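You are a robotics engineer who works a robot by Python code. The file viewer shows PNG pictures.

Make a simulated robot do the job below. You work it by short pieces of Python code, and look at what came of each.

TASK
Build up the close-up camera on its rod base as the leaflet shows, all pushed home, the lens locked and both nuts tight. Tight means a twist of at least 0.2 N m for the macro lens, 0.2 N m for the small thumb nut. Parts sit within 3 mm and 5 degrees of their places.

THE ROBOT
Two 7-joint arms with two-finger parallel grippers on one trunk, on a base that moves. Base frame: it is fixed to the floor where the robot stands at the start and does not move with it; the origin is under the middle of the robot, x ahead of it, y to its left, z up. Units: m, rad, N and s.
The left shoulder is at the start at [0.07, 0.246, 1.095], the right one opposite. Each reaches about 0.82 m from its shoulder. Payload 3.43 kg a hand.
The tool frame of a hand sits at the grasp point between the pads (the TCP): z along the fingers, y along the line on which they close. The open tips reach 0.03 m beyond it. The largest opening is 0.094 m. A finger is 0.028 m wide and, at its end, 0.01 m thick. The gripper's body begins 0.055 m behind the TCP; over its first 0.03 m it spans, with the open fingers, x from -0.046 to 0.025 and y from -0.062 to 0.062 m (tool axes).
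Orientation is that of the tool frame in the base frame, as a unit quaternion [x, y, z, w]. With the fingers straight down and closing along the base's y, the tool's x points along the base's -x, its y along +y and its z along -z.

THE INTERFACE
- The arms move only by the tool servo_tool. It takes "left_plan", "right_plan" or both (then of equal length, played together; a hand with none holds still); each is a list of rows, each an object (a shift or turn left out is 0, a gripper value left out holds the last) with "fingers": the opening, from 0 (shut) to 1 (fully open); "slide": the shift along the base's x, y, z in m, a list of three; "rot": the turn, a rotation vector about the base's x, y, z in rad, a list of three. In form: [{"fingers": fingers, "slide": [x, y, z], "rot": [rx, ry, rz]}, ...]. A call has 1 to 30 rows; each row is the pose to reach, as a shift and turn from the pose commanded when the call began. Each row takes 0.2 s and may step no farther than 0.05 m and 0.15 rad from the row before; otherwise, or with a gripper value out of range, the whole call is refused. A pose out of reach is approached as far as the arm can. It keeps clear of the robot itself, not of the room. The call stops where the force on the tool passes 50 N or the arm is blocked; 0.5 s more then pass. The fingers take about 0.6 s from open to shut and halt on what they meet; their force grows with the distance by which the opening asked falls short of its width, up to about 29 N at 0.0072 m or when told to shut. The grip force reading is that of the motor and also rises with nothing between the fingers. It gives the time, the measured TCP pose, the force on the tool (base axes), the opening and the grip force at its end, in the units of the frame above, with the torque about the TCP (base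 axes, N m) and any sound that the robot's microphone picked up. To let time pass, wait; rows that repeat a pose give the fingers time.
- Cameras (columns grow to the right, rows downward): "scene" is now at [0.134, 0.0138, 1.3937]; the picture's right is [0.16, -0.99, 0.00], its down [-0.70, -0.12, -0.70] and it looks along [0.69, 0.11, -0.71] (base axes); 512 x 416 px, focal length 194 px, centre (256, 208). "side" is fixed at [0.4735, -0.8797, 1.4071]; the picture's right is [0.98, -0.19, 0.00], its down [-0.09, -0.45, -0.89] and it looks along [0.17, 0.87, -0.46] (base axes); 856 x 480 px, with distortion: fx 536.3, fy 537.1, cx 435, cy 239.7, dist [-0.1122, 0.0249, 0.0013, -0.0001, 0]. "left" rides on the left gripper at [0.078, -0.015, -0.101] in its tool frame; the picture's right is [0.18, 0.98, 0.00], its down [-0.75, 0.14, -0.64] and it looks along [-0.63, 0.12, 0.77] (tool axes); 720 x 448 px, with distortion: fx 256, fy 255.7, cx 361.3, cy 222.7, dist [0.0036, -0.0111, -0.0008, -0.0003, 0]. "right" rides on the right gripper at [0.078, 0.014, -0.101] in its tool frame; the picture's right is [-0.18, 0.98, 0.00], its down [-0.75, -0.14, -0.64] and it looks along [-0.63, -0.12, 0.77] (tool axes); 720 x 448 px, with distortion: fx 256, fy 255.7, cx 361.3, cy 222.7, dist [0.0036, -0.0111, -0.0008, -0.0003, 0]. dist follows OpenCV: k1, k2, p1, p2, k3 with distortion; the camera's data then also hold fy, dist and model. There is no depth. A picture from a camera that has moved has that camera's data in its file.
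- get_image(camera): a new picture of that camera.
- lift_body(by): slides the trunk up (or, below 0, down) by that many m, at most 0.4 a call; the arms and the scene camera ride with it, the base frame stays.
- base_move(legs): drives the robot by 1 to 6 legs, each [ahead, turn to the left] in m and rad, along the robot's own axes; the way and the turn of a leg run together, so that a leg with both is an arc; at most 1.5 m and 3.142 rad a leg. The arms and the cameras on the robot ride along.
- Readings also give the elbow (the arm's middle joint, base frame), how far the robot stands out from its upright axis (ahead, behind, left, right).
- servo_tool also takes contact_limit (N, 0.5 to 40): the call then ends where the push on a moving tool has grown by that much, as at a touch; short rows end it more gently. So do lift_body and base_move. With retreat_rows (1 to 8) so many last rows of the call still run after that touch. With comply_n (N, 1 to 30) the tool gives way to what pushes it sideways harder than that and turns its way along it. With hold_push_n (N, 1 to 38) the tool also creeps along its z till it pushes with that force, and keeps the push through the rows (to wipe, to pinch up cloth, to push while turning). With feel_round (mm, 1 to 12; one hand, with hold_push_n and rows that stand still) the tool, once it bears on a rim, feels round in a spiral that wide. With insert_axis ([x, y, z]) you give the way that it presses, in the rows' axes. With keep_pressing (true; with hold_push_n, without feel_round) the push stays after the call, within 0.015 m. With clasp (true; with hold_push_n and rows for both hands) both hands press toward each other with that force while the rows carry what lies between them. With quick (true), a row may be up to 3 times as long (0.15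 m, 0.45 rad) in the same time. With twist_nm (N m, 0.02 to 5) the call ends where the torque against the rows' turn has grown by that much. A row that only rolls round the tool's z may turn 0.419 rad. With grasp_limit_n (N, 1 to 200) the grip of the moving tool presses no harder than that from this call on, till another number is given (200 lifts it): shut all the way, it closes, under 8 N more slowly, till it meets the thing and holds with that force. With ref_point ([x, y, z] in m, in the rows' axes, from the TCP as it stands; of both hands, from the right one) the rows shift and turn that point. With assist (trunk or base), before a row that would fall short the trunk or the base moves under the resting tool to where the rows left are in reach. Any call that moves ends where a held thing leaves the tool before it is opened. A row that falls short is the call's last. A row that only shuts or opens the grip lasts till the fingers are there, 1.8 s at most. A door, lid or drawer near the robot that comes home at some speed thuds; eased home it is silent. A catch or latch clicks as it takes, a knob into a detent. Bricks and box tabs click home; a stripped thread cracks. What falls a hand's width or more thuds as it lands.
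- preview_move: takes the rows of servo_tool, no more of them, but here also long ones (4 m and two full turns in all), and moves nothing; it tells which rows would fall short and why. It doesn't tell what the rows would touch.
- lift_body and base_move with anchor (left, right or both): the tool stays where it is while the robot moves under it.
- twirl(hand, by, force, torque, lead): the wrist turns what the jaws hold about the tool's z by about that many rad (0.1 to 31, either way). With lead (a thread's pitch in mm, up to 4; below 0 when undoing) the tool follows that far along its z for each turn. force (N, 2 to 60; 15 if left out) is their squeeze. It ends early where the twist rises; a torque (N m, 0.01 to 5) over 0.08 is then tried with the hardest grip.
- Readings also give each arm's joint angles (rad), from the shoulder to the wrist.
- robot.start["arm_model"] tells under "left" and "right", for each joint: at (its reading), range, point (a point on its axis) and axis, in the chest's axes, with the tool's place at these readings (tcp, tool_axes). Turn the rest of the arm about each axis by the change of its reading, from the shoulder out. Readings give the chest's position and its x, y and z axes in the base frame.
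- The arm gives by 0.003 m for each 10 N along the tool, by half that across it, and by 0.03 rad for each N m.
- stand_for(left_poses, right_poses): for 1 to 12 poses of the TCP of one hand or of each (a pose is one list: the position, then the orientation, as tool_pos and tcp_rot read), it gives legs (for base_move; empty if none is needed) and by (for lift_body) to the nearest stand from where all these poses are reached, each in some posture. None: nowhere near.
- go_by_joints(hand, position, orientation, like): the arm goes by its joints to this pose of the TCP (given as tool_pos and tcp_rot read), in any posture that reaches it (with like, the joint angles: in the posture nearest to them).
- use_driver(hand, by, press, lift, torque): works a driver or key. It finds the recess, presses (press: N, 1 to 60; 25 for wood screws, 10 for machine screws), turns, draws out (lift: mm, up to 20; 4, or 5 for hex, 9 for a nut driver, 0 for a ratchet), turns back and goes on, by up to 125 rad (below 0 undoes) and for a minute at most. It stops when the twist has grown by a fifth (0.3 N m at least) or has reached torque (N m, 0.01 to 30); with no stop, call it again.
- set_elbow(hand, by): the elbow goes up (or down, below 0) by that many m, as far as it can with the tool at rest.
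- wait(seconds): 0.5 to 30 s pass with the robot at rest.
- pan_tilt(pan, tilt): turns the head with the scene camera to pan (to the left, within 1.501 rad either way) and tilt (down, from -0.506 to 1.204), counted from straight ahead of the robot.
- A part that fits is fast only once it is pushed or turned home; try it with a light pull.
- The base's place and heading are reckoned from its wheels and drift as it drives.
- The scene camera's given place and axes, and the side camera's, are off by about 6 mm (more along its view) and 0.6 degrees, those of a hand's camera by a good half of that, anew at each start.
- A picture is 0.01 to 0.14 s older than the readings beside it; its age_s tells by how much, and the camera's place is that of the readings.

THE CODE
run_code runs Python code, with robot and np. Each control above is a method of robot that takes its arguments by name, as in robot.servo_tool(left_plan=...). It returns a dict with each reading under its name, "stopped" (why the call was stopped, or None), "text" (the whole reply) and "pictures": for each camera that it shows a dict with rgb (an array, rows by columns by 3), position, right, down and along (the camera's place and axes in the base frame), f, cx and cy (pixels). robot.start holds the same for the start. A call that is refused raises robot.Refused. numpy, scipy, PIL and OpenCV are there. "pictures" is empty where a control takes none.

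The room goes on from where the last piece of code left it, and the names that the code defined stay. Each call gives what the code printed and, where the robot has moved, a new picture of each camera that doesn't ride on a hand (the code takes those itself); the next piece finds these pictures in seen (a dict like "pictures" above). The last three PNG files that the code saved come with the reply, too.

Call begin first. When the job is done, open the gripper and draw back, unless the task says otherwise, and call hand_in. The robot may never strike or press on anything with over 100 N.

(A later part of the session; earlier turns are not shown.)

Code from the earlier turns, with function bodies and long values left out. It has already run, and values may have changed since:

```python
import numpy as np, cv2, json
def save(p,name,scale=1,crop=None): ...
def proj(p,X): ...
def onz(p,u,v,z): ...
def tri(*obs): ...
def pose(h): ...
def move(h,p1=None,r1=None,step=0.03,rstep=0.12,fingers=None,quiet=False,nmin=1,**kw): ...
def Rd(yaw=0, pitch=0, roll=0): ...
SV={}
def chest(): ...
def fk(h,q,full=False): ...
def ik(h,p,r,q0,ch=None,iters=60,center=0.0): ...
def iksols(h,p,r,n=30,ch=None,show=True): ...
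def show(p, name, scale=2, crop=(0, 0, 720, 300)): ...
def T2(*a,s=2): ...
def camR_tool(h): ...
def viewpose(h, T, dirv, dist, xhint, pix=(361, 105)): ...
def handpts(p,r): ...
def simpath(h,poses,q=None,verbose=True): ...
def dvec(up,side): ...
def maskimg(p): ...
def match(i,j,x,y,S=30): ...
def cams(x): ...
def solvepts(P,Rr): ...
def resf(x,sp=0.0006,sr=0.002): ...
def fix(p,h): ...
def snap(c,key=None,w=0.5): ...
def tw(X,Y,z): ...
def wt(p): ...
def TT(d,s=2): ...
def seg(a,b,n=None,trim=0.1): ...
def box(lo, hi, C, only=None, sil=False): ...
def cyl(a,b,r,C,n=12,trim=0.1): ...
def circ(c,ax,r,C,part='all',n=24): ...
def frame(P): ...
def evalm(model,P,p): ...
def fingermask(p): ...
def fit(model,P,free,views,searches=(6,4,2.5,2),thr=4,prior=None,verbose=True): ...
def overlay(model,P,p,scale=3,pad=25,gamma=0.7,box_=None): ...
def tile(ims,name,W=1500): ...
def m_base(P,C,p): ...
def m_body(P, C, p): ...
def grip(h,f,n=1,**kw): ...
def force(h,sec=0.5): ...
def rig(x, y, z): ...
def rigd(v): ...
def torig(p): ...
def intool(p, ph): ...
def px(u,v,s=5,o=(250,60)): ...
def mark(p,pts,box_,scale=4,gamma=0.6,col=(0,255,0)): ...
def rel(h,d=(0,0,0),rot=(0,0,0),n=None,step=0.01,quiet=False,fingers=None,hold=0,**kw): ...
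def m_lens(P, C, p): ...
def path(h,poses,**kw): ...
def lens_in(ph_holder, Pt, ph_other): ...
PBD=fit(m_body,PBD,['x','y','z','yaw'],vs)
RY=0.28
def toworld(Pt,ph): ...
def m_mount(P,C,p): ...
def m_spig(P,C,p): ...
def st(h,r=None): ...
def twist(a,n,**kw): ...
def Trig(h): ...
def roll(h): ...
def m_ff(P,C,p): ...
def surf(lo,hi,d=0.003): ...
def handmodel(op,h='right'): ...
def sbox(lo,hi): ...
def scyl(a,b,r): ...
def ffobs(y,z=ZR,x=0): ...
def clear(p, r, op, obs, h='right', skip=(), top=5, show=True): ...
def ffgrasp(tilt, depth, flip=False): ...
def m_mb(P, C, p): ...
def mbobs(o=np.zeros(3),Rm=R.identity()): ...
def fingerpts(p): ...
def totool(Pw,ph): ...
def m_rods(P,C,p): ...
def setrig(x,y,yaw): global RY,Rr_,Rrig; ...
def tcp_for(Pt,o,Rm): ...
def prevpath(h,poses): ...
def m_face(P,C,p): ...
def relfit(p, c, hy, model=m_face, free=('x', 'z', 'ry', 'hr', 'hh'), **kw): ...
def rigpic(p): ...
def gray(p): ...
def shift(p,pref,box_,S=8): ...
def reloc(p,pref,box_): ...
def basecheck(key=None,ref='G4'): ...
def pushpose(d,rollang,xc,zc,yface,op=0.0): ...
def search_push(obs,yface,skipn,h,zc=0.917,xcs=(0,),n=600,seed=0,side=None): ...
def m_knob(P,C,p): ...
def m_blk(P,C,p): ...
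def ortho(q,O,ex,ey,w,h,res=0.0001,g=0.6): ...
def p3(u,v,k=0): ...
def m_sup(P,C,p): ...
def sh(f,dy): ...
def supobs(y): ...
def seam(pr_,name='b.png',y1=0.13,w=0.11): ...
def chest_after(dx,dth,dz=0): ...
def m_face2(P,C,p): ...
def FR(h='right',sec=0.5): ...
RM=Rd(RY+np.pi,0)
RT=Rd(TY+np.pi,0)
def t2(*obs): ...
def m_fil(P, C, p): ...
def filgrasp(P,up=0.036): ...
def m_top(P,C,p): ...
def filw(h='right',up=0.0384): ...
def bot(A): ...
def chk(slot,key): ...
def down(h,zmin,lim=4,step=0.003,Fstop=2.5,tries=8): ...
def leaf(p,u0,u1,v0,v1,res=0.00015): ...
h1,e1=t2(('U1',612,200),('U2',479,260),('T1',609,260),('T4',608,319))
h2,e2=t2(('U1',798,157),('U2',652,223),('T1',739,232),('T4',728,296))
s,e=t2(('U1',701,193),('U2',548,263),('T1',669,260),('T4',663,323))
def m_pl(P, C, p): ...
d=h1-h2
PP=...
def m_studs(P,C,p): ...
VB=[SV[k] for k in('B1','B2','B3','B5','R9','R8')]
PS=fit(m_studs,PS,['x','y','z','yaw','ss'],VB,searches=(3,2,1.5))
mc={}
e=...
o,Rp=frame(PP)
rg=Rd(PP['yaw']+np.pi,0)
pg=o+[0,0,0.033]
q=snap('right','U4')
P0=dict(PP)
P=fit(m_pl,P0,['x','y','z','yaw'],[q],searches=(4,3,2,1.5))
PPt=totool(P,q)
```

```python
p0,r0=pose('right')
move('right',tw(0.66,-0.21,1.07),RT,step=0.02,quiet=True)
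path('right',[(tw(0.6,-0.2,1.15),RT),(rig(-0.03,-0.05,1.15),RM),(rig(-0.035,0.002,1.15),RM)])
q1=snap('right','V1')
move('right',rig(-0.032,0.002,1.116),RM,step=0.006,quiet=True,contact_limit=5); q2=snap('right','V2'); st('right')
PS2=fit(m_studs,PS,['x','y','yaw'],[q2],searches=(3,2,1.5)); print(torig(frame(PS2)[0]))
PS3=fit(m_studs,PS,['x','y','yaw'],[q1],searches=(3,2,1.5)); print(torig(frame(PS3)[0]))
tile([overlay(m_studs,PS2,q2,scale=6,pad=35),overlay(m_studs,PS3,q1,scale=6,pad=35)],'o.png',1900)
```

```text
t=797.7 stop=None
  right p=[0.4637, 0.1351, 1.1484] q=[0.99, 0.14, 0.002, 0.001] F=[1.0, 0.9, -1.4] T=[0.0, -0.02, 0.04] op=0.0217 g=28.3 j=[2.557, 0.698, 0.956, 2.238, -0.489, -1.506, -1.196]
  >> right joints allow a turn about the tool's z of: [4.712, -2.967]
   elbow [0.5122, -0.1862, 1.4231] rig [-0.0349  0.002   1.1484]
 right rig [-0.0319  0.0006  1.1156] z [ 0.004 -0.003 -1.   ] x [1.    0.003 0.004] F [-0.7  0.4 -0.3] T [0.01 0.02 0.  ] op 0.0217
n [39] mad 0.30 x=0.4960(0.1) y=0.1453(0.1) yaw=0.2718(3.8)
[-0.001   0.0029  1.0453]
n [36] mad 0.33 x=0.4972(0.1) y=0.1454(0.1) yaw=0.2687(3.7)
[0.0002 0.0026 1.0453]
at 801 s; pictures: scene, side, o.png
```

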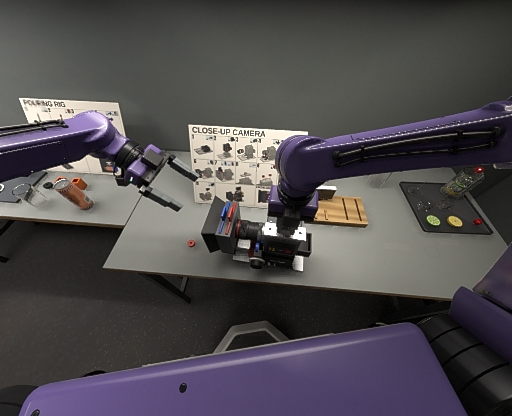

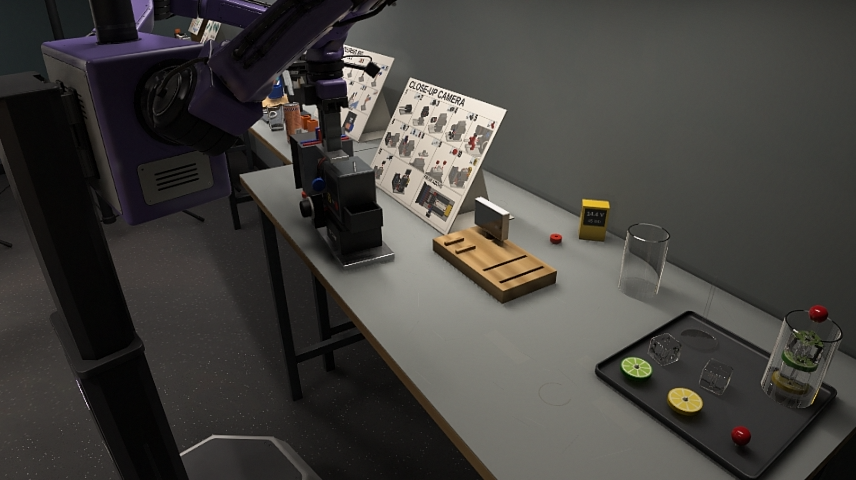

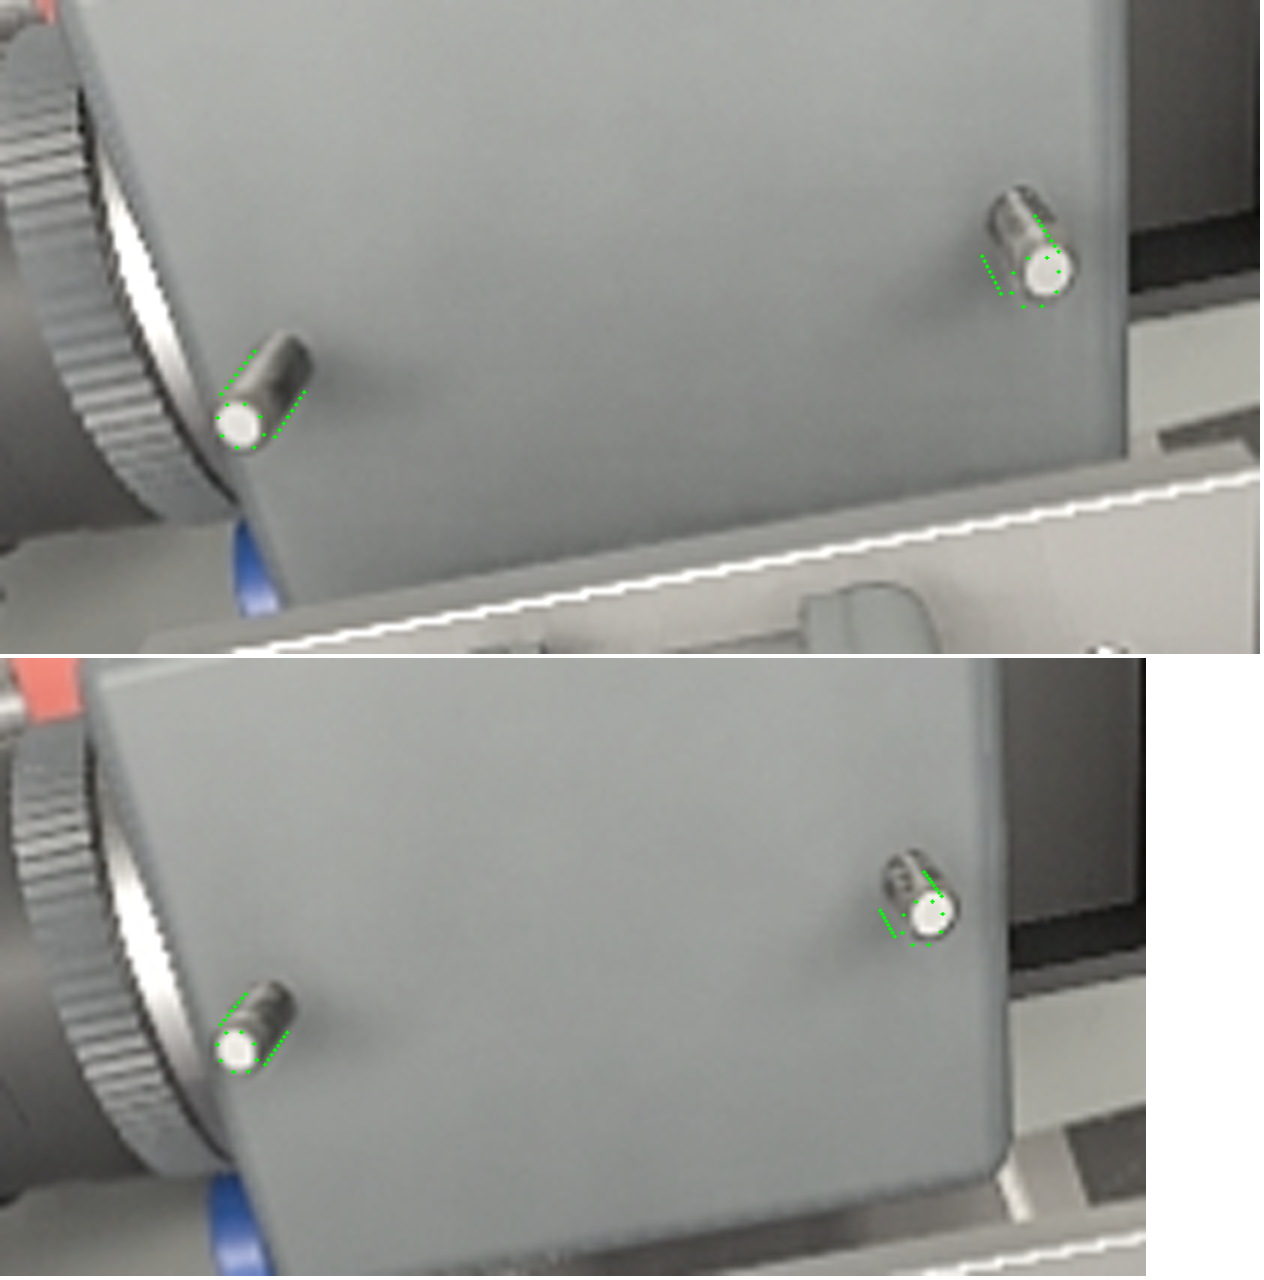

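```python
from scipy import ndimage as ndi
def blob(p,uv,rad=8,frac=0.5):
    g=p['rgb'].astype(float).mean(2); u,v=int(round(uv[0])),int(round(uv[1])); w=g[v-rad:v+rad+1,u-rad:u+rad+1]
    ws=ndi.uniform_filter(w,3); m=ws.max(); bg=np.median(w); k=np.unravel_index(ws.argmax(),w.shape)
    lab,_=ndi.label(w>bg+(m-bg)*frac); M=lab==lab[k]; M2=ndi.binary_dilation(M)
    ww=np.clip((w-bg)/(m-bg),0,1)*M2; c=ndi.center_of_mass(ww); return np.array([u-rad+c[1],v-rad+c[0]])
def tips(P): o,Rr=frame(P); return [o+Rr.apply([0,s*P['ss'],P['sz']]) for s in(1,-1)]
TP=tips(PS); obs={}
for k in('V1','V2','B1','B2','B3','B5'):
    obs[k]=[blob(SV[k],proj(SV[k],np.array([t]))[0],rad=6) for t in TP]
for i in(0,1):
    X,e=tri(*[(SV[k],*obs[k][i]) for k in obs]); print(torig(X),e)
for k in('V1','V2'):
    for z in(1.065,1.066,1.067):
        a,b=[onz(SV[k],*obs[k][i],z) for i in(0,1)]; print(k,z,torig((a+b)/2),np.linalg.norm(a-b).round(4),(np.arctan2(*(a-b)[1::-1])-np.pi/2).round(4))
Pw=toworld(PPt,q2); Pw=fit(m_pl,Pw,['x','y','z','yaw'],[q2],searches=(2,1.5)); print(torig(frame(Pw)[0]),(frame(Pw)[1]).as_rotvec())
tile([overlay(m_pl,Pw,q2,scale=7,pad=10)],'o.png',1900)
```

```text
[-0.0006  0.0406  1.063 ] [1.0, 1.0, 1.2, 1.4, 1.4, 3.0]
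[ 0.0003 -0.0357  1.0634] [0.6, 1.3, 1.7, 1.2, 1.8, 0.9]
V1 1.065 [0.0006 0.0022 1.065 ] 0.0766 0.2761
V1 1.066 [0.0008 0.0021 1.066 ] 0.0762 0.2761
V1 1.067 [0.001 0.002 1.067] 0.0758 0.2761
V2 1.065 [-0.0006  0.0024  1.065 ] 0.0769 0.2795
V2 1.066 [-0.0003  0.0023  1.066 ] 0.0764 0.2795
V2 1.067 [-0.      0.0022  1.067 ] 0.0759 0.2795
n [46] mad 0.08 x=0.4657(0.1) y=0.1349(0.1) z=1.0821(0.2) yaw=-0.0021(2.5)
[-0.033   0.0012  1.0821] [-0.0017 -0.0026  0.2824]
at 801 s; pictures: o.png
```

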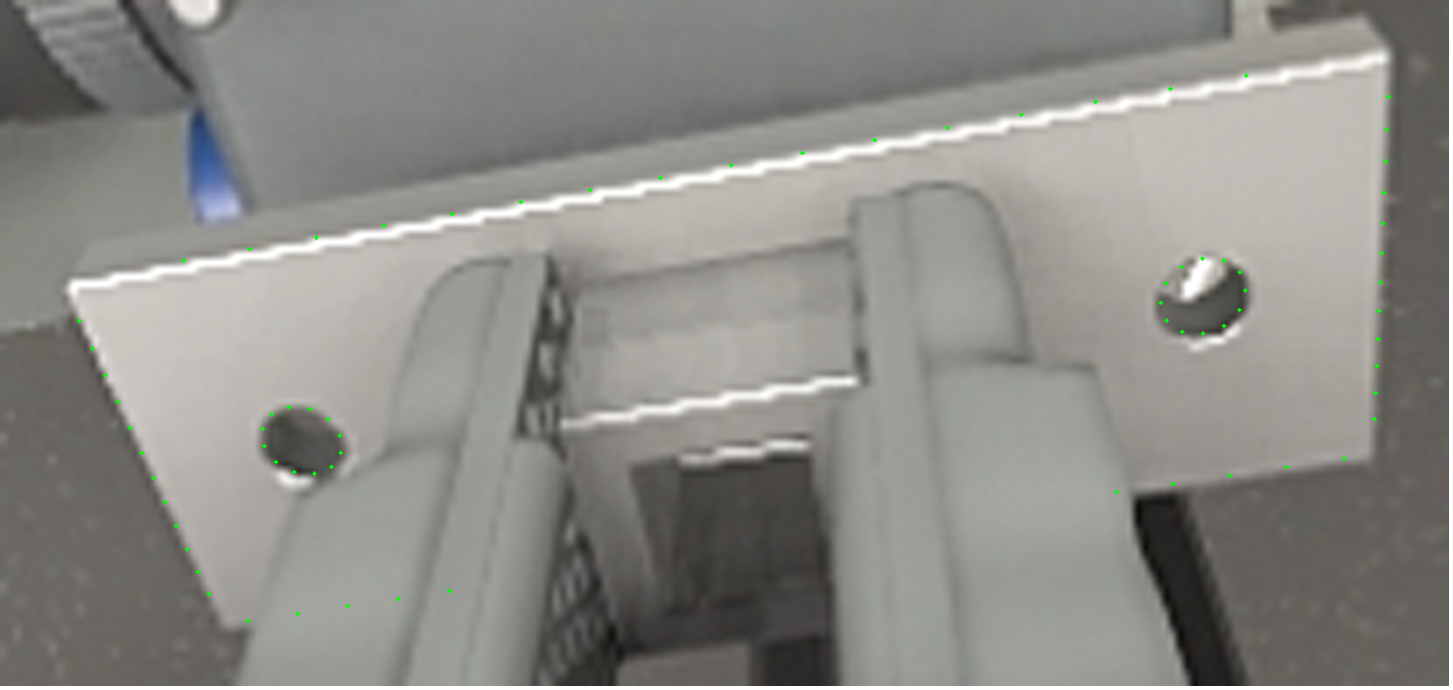

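```python
def m_btop(P,C,p):
    one=lambda n:(np.ones(n,bool),)
    L=[]
    # vents and far silhouette are used through image alignment instead
    return L
rel('right',rigd([0.0327,0.0012,0]),rot=(0,0,-0.004),step=0.006,quiet=True,contact_limit=4)
rel('right',[0,0,-0.005],step=0.002,quiet=True,contact_limit=3); st('right')
q3=snap('right','V3'); p=snap('left','V3l',w=0)
tile([mark(q2,[],(230,0,520,210),scale=3),mark(q3,[],(230,0,520,210),scale=3),mark(p,[],(300,100,410,210),scale=7,gamma=0.6)],'o.png',1900)
```

```text
 right rig [-0.0004  0.0026  1.1111] z [ 0.002 -0.002 -1.   ] x [ 1.    -0.009  0.002] F [-0.2 -0.5 -1. ] T [-0.02  0.05  0.02] op 0.0217
at 805 s; pictures: scene, side, o.png
```

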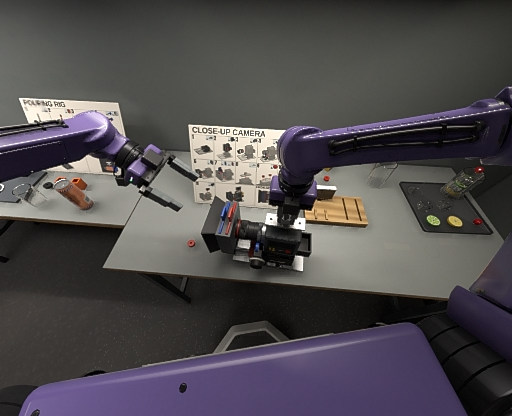

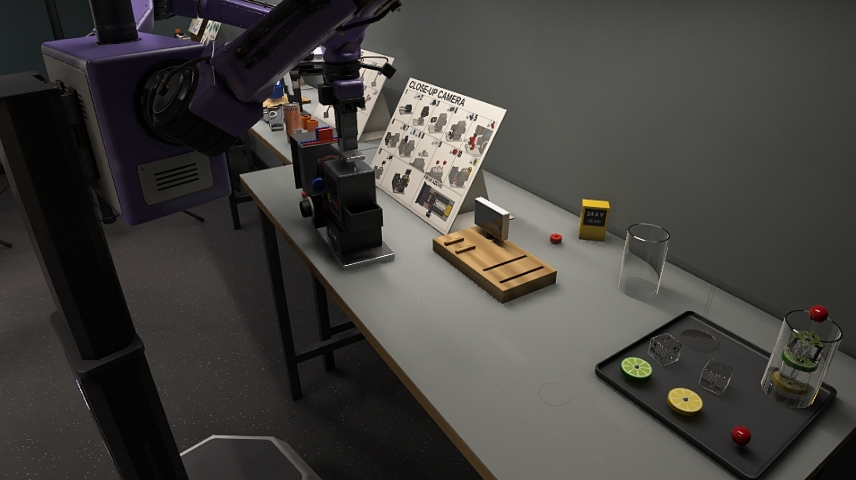

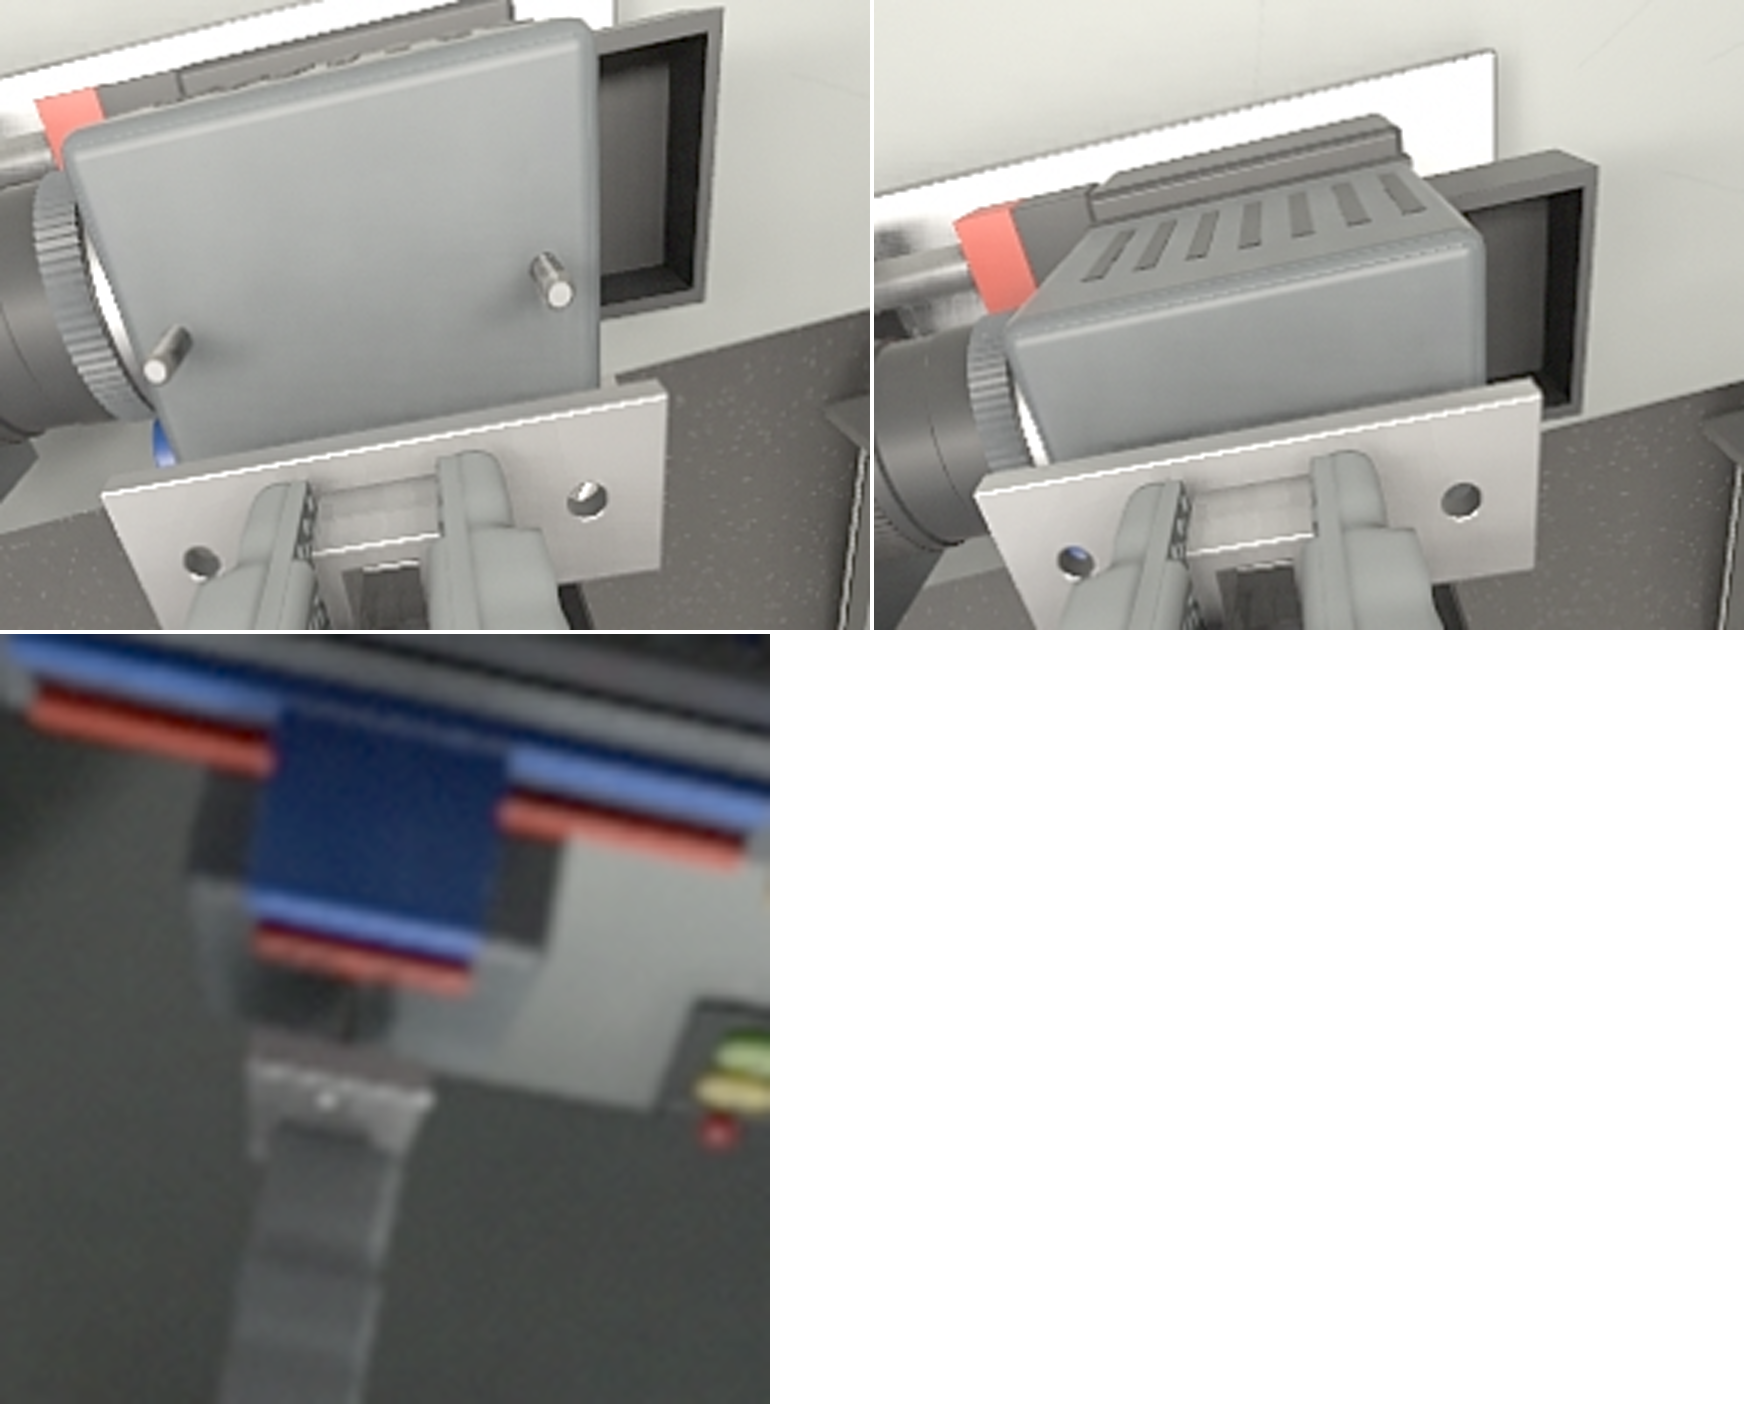

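```python
def m_poc(P,C,p):
    # origin: centre of the pocket's opening at rim height; outer half sizes a,b ; inner ai,bi ; body side is +y
    one=lambda n:(np.ones(n,bool),); L=[]
    ytop=P.get('ymax',0.012)
    if C[1]>0.03: ytop=min(ytop,0.018-(C[1]-0.018)*0.067/(C[2]-0.067)-0.004)
    for a,b in((P['a'],P['b']),(P['ai'],P['bi'])):
        L+=[seg([-a,-b,0],[a,-b,0],n=14,trim=0.06)+one(14)]
        for s in(-1,1): L+=[seg([s*a,-b,0],[s*a,ytop,0],n=8)+one(8)]
    return L
cs=[[('V2',230+722/3,8/3),('V3',230+(1599-874)/3,166/3)],[('V2',230+704/3,301/3),('V3',230+(1583-874)/3,415/3)]]
o=rig(0,-0.066,0.977); PO=dict(x=o[0],y=o[1],z=o[2],yaw=RY,rx=0,ry=0,a=0.0335,b=0.022,ai=0.0305,bi=0.019)
VP=[SV[k] for k in('B2','B4','B5','V1','V2','V3')]
tile([overlay(m_poc,PO,v,scale=4,pad=15) for v in VP],'o2.png',1900)
PO=fit(m_poc,PO,['x','y','z','yaw','a','ai','bi'],VP,searches=(4,3,2,1.5),thr=2.5); print(torig(frame(PO)[0]))
tile([overlay(m_poc,PO,v,scale=4,pad=15) for v in VP],'o.png',1900)
```

```text
n [52, 39, 54, 55, 60, 50] mad 0.25 x=0.5151(0.1) y=0.0814(0.1) z=0.9794(0.2) yaw=0.2733(2.3) a=0.0326(0.1) ai=0.0285(0.1) bi=0.0220(0.1)
[-0.0002 -0.0637  0.9794]
at 805 s; pictures: o2.png, o.png
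```

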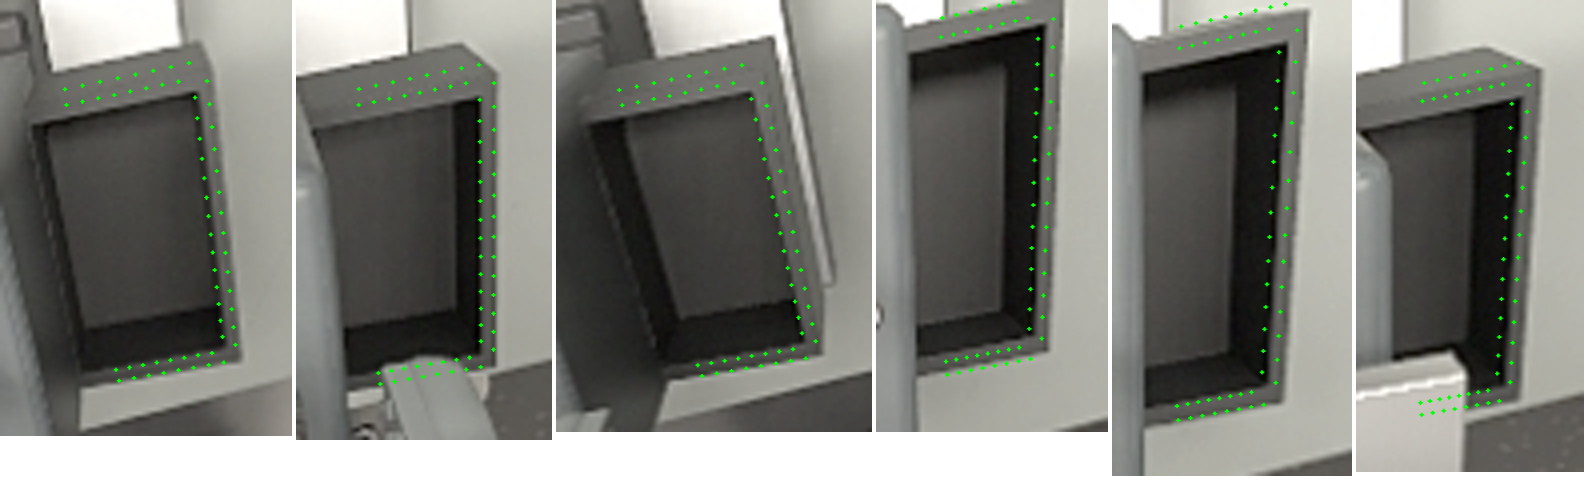

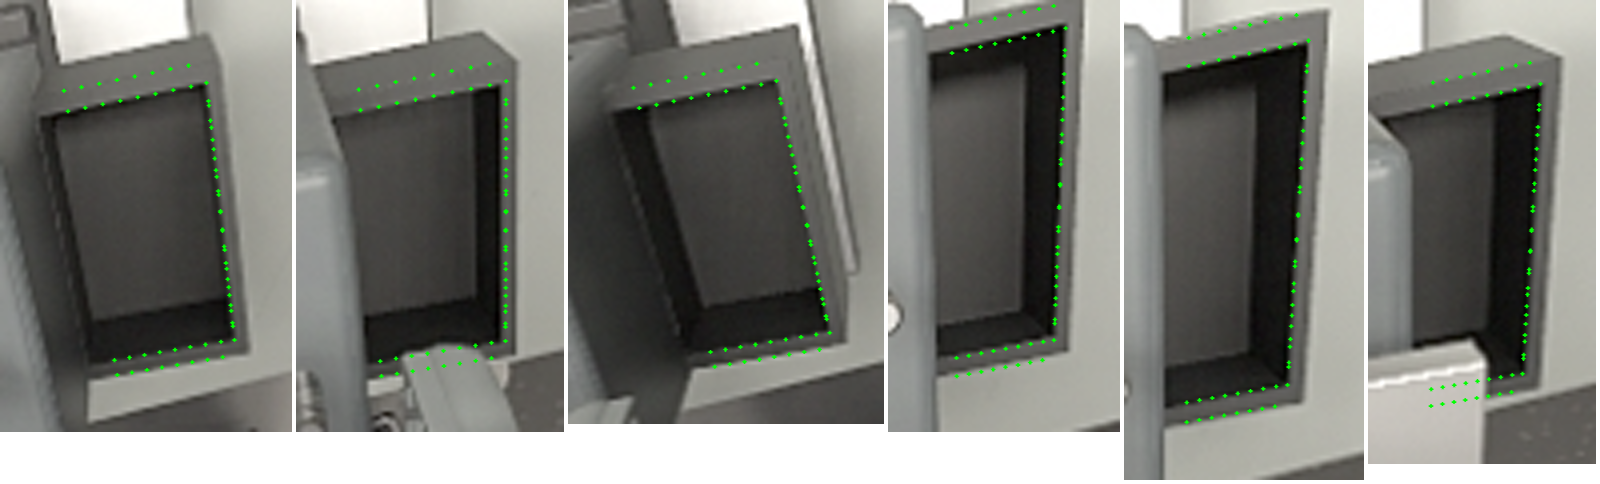

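```python
PO['b']=0.0258
def plchk(q):
    A=fit(m_poc,PO,['x','y'],[q],searches=(2,1.5),thr=2.5,verbose=False); Pw=fit(m_pl,toworld(PPt2,q),['x','y'],[q],searches=(2,1.5),verbose=False)
    return torig(frame(Pw)[0])-(torig(frame(A)[0])+dS),frame(Pw)[1].as_rotvec()
PPt2=totool(Pw,q2)
A2=fit(m_poc,PO,['x','y'],[q2],searches=(2,1.5),thr=2.5); dS=np.array([-0.0005,0.0024,1.0655])-torig(frame(A2)[0]); print(dS)
e,rv=plchk(q3); print(e,rv)
rel('right',rigd([-e[0]+0.0002,-e[1],0]),rot=(0,0,0.2785-rv[2]),n=2,quiet=True)
q3=snap('right','V3'); print(plchk(q3))
```

```text
n [60] mad 0.21 x=0.5149(0.1) y=0.0816(0.1)
[-0.0001  0.0659  0.0861]
[-0.      0.0005  0.012 ] [-0.0026 -0.0015  0.2721]
(array([ 0.    , -0.0006,  0.0123]), array([-0.0011, -0.0013,  0.2797]))
at 806 s; pictures: scene, side
```

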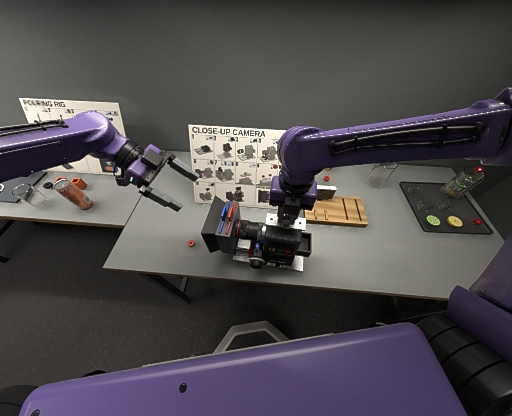

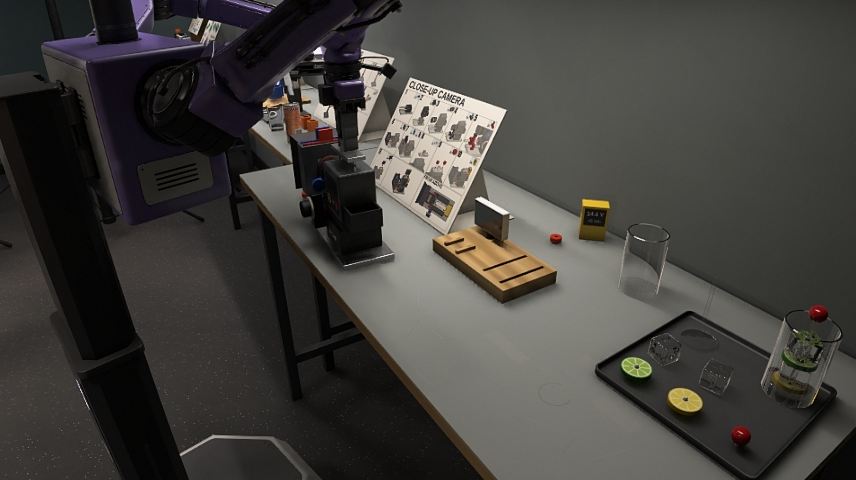

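```python
rel('right',rigd([0,0.0003,-0.014]),step=0.001,contact_limit=3)
print(FR())
q3=snap('right','V4'); print(plchk(q3))
tile([mark(q3,[],(230,0,520,230),scale=5)],'o.png',1900)
```

```text
t=809.4 stop=None
  right p=[0.498, 0.1467, 1.0964] q=[0.99, 0.139, 0.001, 0.001] F=[-0.6, -1.4, -1.0] T=[-0.03, 0.04, -0.02] op=0.0217 g=29.2 j=[2.412, 0.686, 0.892, 2.18, -0.672, -1.41, -1.258]
  >> right joints allow a turn about the tool's z of: [5.236, -2.793]
   rig [0.0013 0.0037 1.0964] Frig [-1.  -1.2 -1. ]
(array([-0.9476, -0.7695, -1.3   ]), array([ 0.0027,  0.0096, -0.02  ]))
(array([ 0.0003,  0.001 , -0.0026]), array([-0.002 , -0.0018,  0.2806]))
at 810 s; pictures: scene, side, o.png
```

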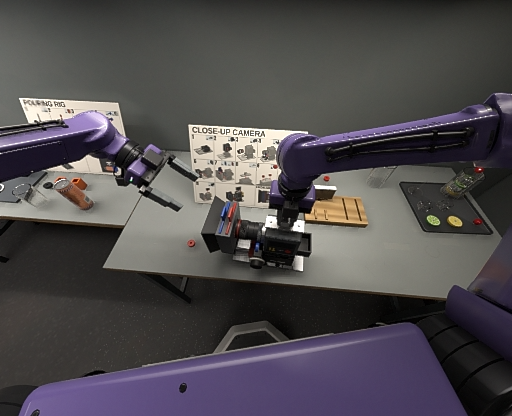

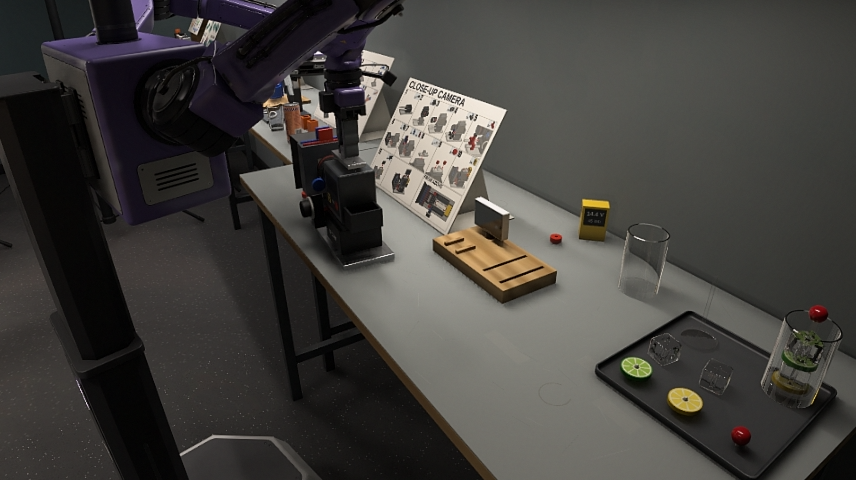

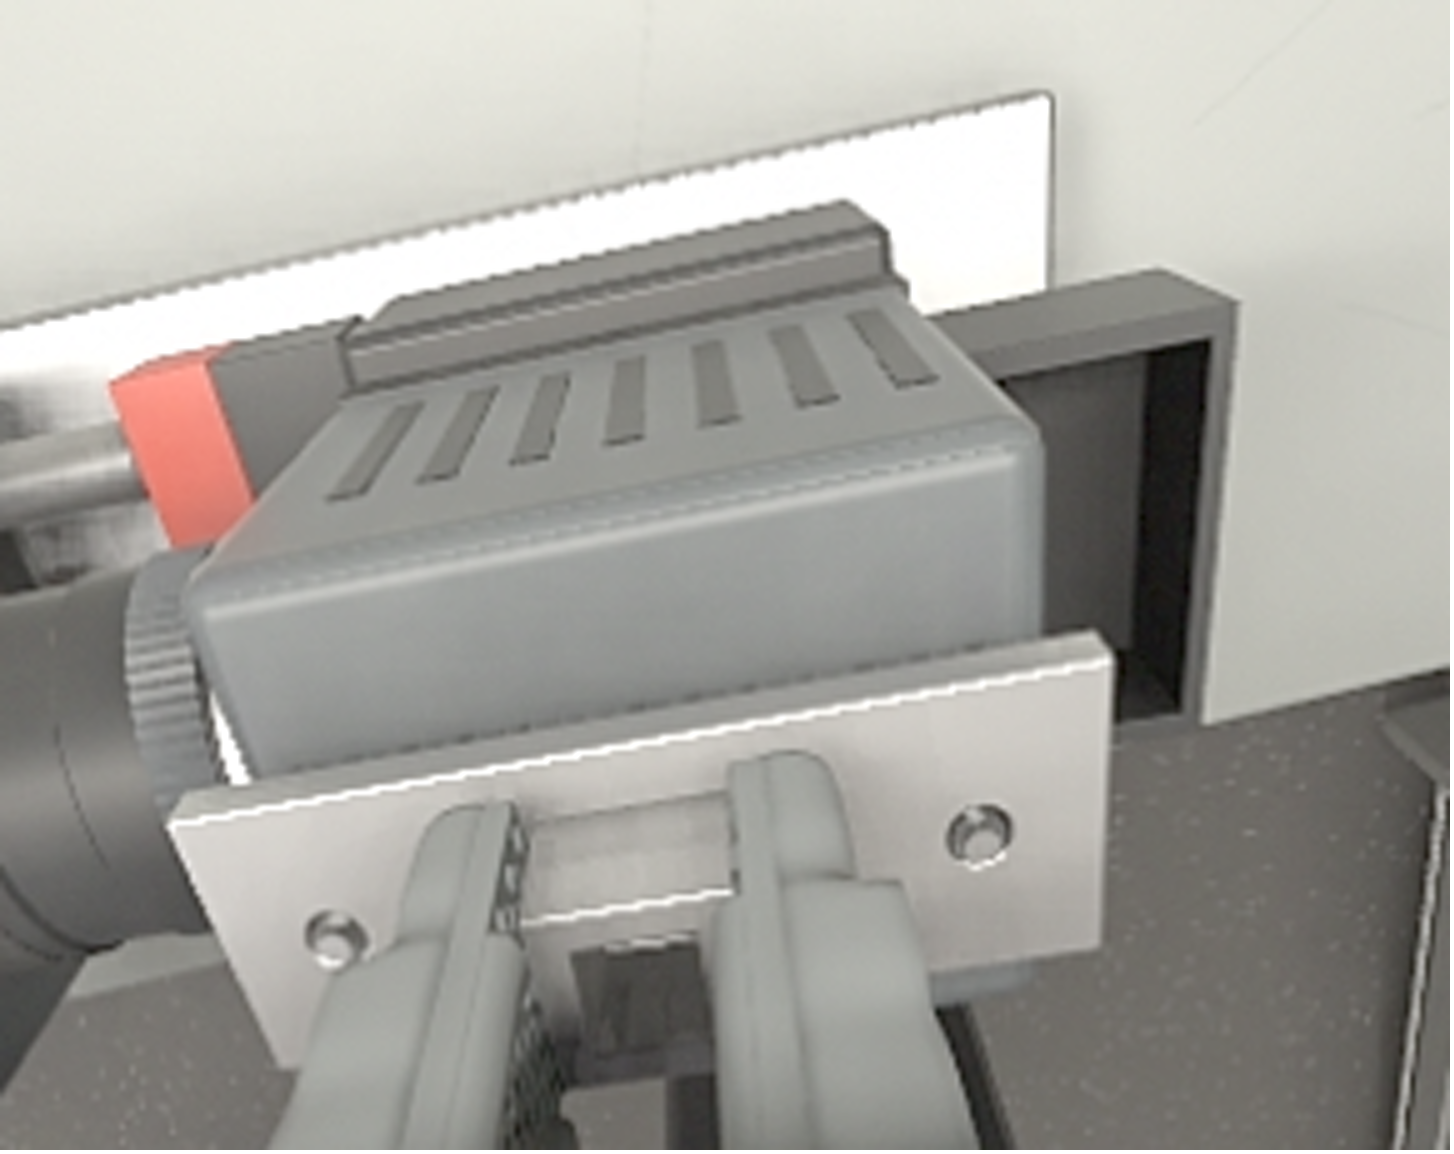

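```python
rel('right',rigd([-0.0002,-0.0004,0]),n=1,quiet=True)
r=down('right',1.075,lim=4,step=0.001)
zs=pose('right')[0][2]
q=snap('right','V5'); a=mark(q,[],(230,60,520,230),scale=4)
print('plate top z',zs-0.034)
if zs<1.088:
    grip('right',0.33); rel('right',[0,0,0.05],step=0.005,quiet=True,contact_limit=4); st('right')
q=snap('right','V6')
tile([a,mark(q,[],(230,20,520,230),scale=4)],'o.png',1900)
```

```text
t=814.0 stop=stopped in row 14 (right hand): the force on the tool changed by as much as was asked; the commanded pose now lies on the row's line, as far along as the tool got
  right p=[0.4992, 0.1459, 1.088] q=[0.99, 0.14, 0.001, 0.0] F=[0.3, -1.2, 0.4] T=[0.04, 0.03, 0.04] op=0.0217 g=29.0 j=[2.395, 0.684, 0.88, 2.189, -0.707, -1.382, -1.258]
  >> right joints allow a turn about the tool's z of: [5.411, -2.618] | stopped in row 14 (right hand): the force on the tool changed by as much as was asked; the commanded pose now lies on the row's line, as far along as the tool got
   rig [0.0022 0.0026 1.088 ] Frig [-0.  -1.2  0.4]
  z [0.0023 0.0026 1.0879] [ 0.2 -0.1  0.3] [-0.02 -0.    0.05] 
t=815.8 stop=stopped in row 4 (right hand): the force on the tool changed by as much as was asked; the commanded pose now lies on the row's line, as far along as the tool got
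  right p=[0.4993, 0.1461, 1.0879] q=[0.99, 0.14, 0.0, -0.001] F=[0.0, 0.2, 0.4] T=[0.0, -0.01, 0.01] op=0.0217 g=29.2 j=[2.395, 0.684, 0.88, 2.189, -0.707, -1.381, -1.262]
  >> right joints allow a turn about the tool's z of: [5.411, -2.618] | stopped in row 4 (right hand): the force on the tool changed by as much as was asked; the commanded pose now lies on the row's line, as far along as the tool got
   rig [0.0024 0.0028 1.0879] Frig [0.1 0.2 0.4]
  z [0.0024 0.0028 1.0879] [-0.4  0.5  0.5] [ 0.07 -0.04  0.  ] 
plate top z 1.0539
 right rig [-0.0014  0.0027  1.137 ] z [ 0.     0.002 -1.   ] x [1.    0.001 0.   ] F [-0.9  0.5  0.6] T [-0.02 -0.    0.01] op 0.0307
at 820 s; pictures: scene, side, o.png
```

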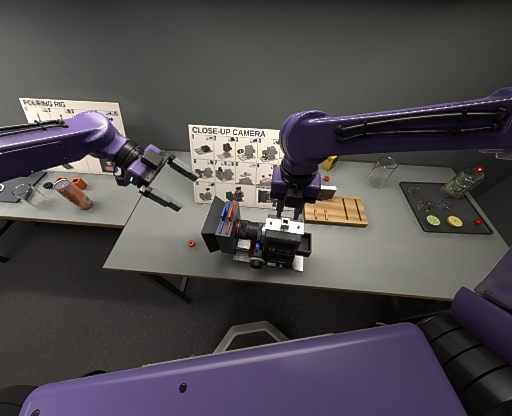

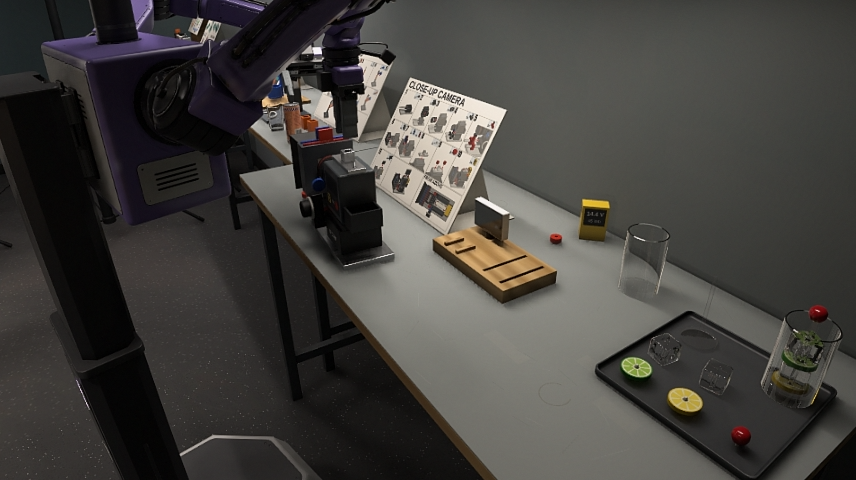

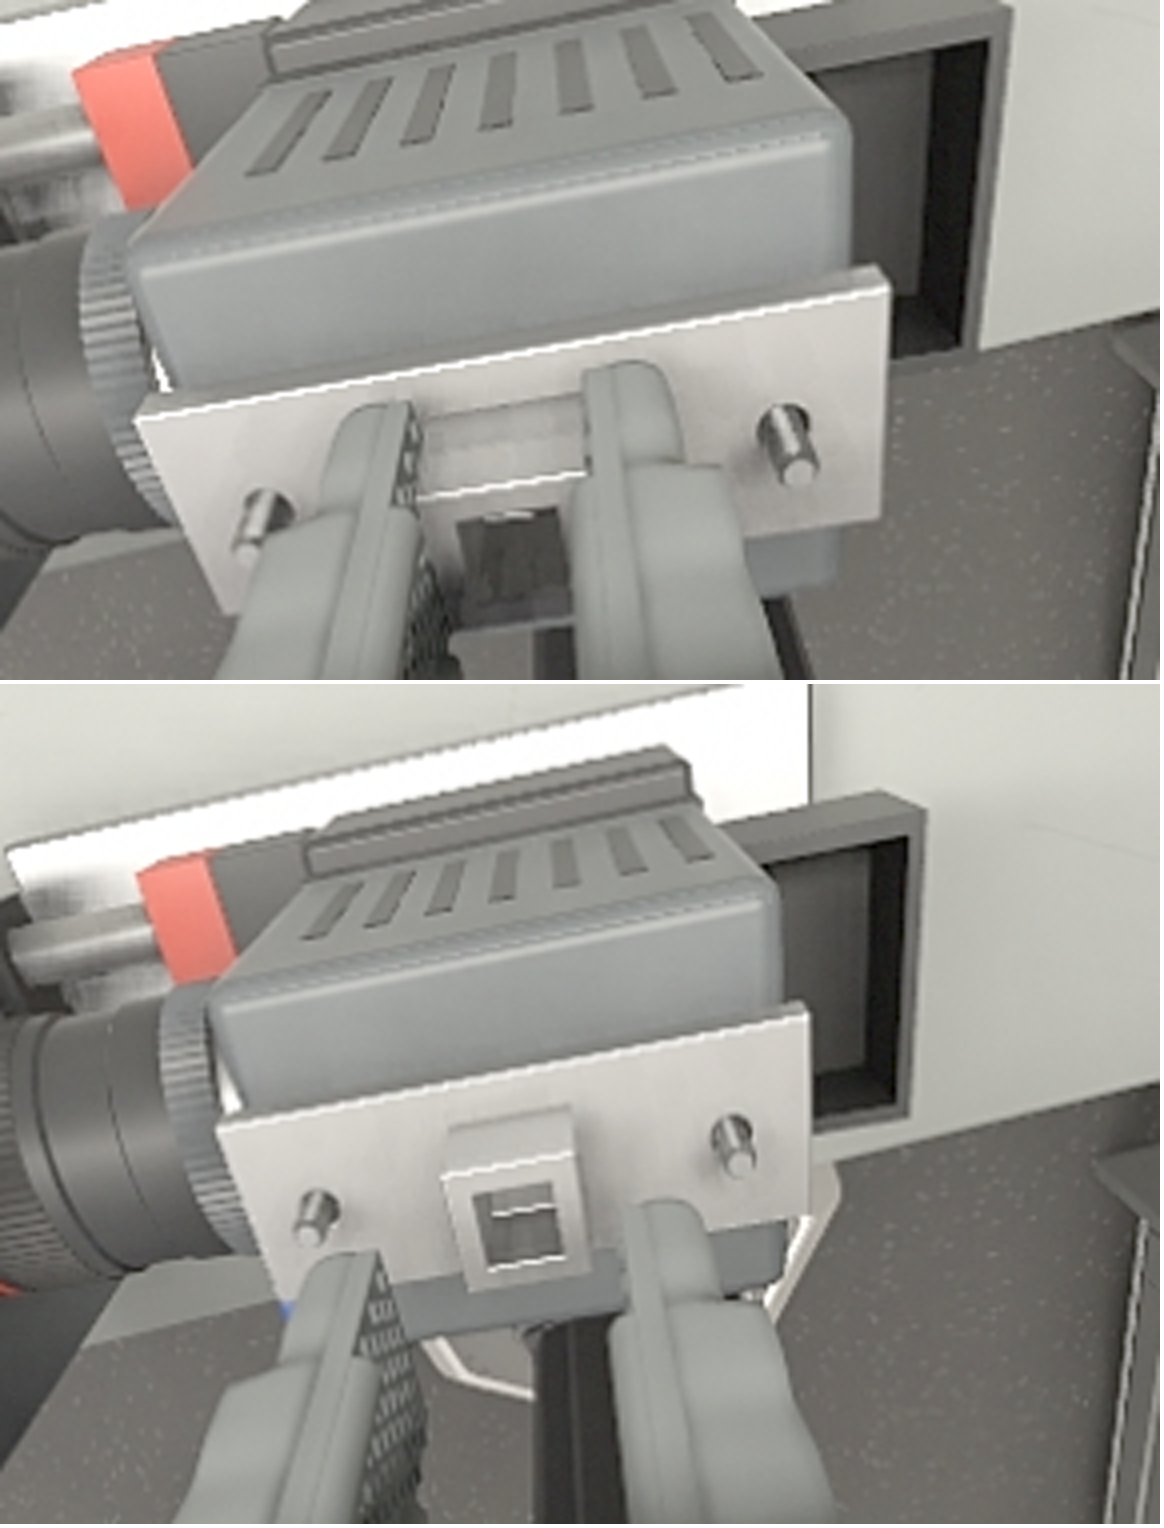

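```python
move('right',rig(0.0,-0.06,1.15),RM,quiet=True,fingers=0.6)
move('right',rig(0.02,-0.17,1.15),RM,quiet=True)
N1,e=tri((SV['R8'],522/2-0.25,242/2-0.25),(SV['F3'],555/2-0.25,207/2-0.25)); print(torig(N1),e)
N1=onz(SV['R8'],521/2-0.25,243/2-0.25,0.873); print(torig(N1))
RN=Rd(RY-np.pi/2,0)
p0,r0=pose('left')
print(prevpath('left',[(rig(-0.02,0.32,1.13),RN),(rig(-0.02,0.31,0.98),RN),(N1+[0,0,0.022],RN),(rig(-0.02,0.31,1.16),RN),(rig(0,0.04,1.16),RN),(rig(0,0.04,1.088),RN)]))
```

```text
[-0.0182  0.3097  0.8808] [0.0, 0.0]
[-0.0207  0.314   0.873 ]
every row is in reach
every row is in reach
at 823 s; pictures: scene, side
```

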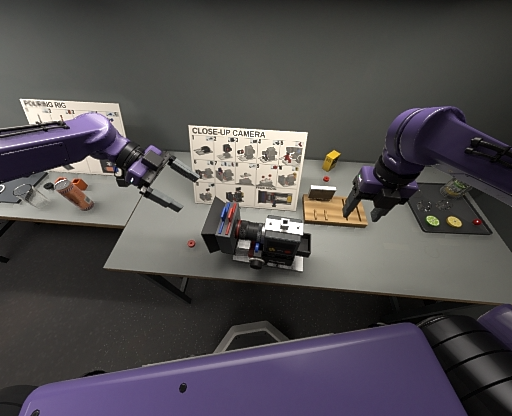

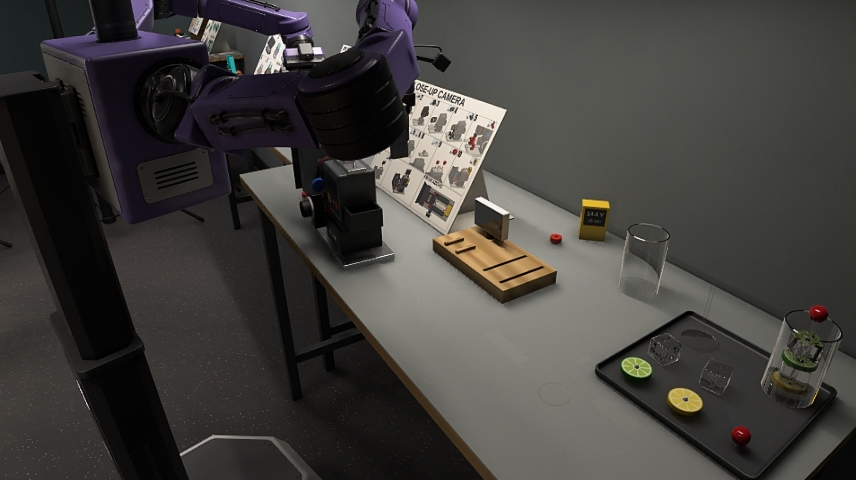

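```python
move('left',rig(-0.01,0.32,1.13),RN,quiet=True,fingers=0.55)
move('left',rig(-0.02,0.32,1.0),RN,quiet=True); snap('left','N1')
move('left',rig(-0.05,0.31,0.95),RN,quiet=True,step=0.015); snap('left','N2')
move('left',rig(0.01,0.31,0.95),RN,quiet=True,step=0.015); snap('left','N3')
move('left',rig(-0.02,0.30,0.935),RN,quiet=True,step=0.015); snap('left','N4'); st('left')
ims=[]
for k in('N1','N2','N3','N4'):
    u,v=proj(SV[k],np.array([N1]))[0].astype(int); ims.append(mark(SV[k],[],(u-40,v-40,u+40,v+40),scale=6,gamma=0.7))
tile(ims,'o.png',1950); save(SV['N4'],'l1.png',1.5)
```

```text
left rig [-0.0198  0.2996  0.9348] z [-0.002  0.003 -1.   ] x [0.001 1.    0.003] F [-0.8 -0.6  0. ] T [ 0.01 -0.02  0.  ] op 0.0516
at 833 s; pictures: scene, side, o.png, l1.png
```

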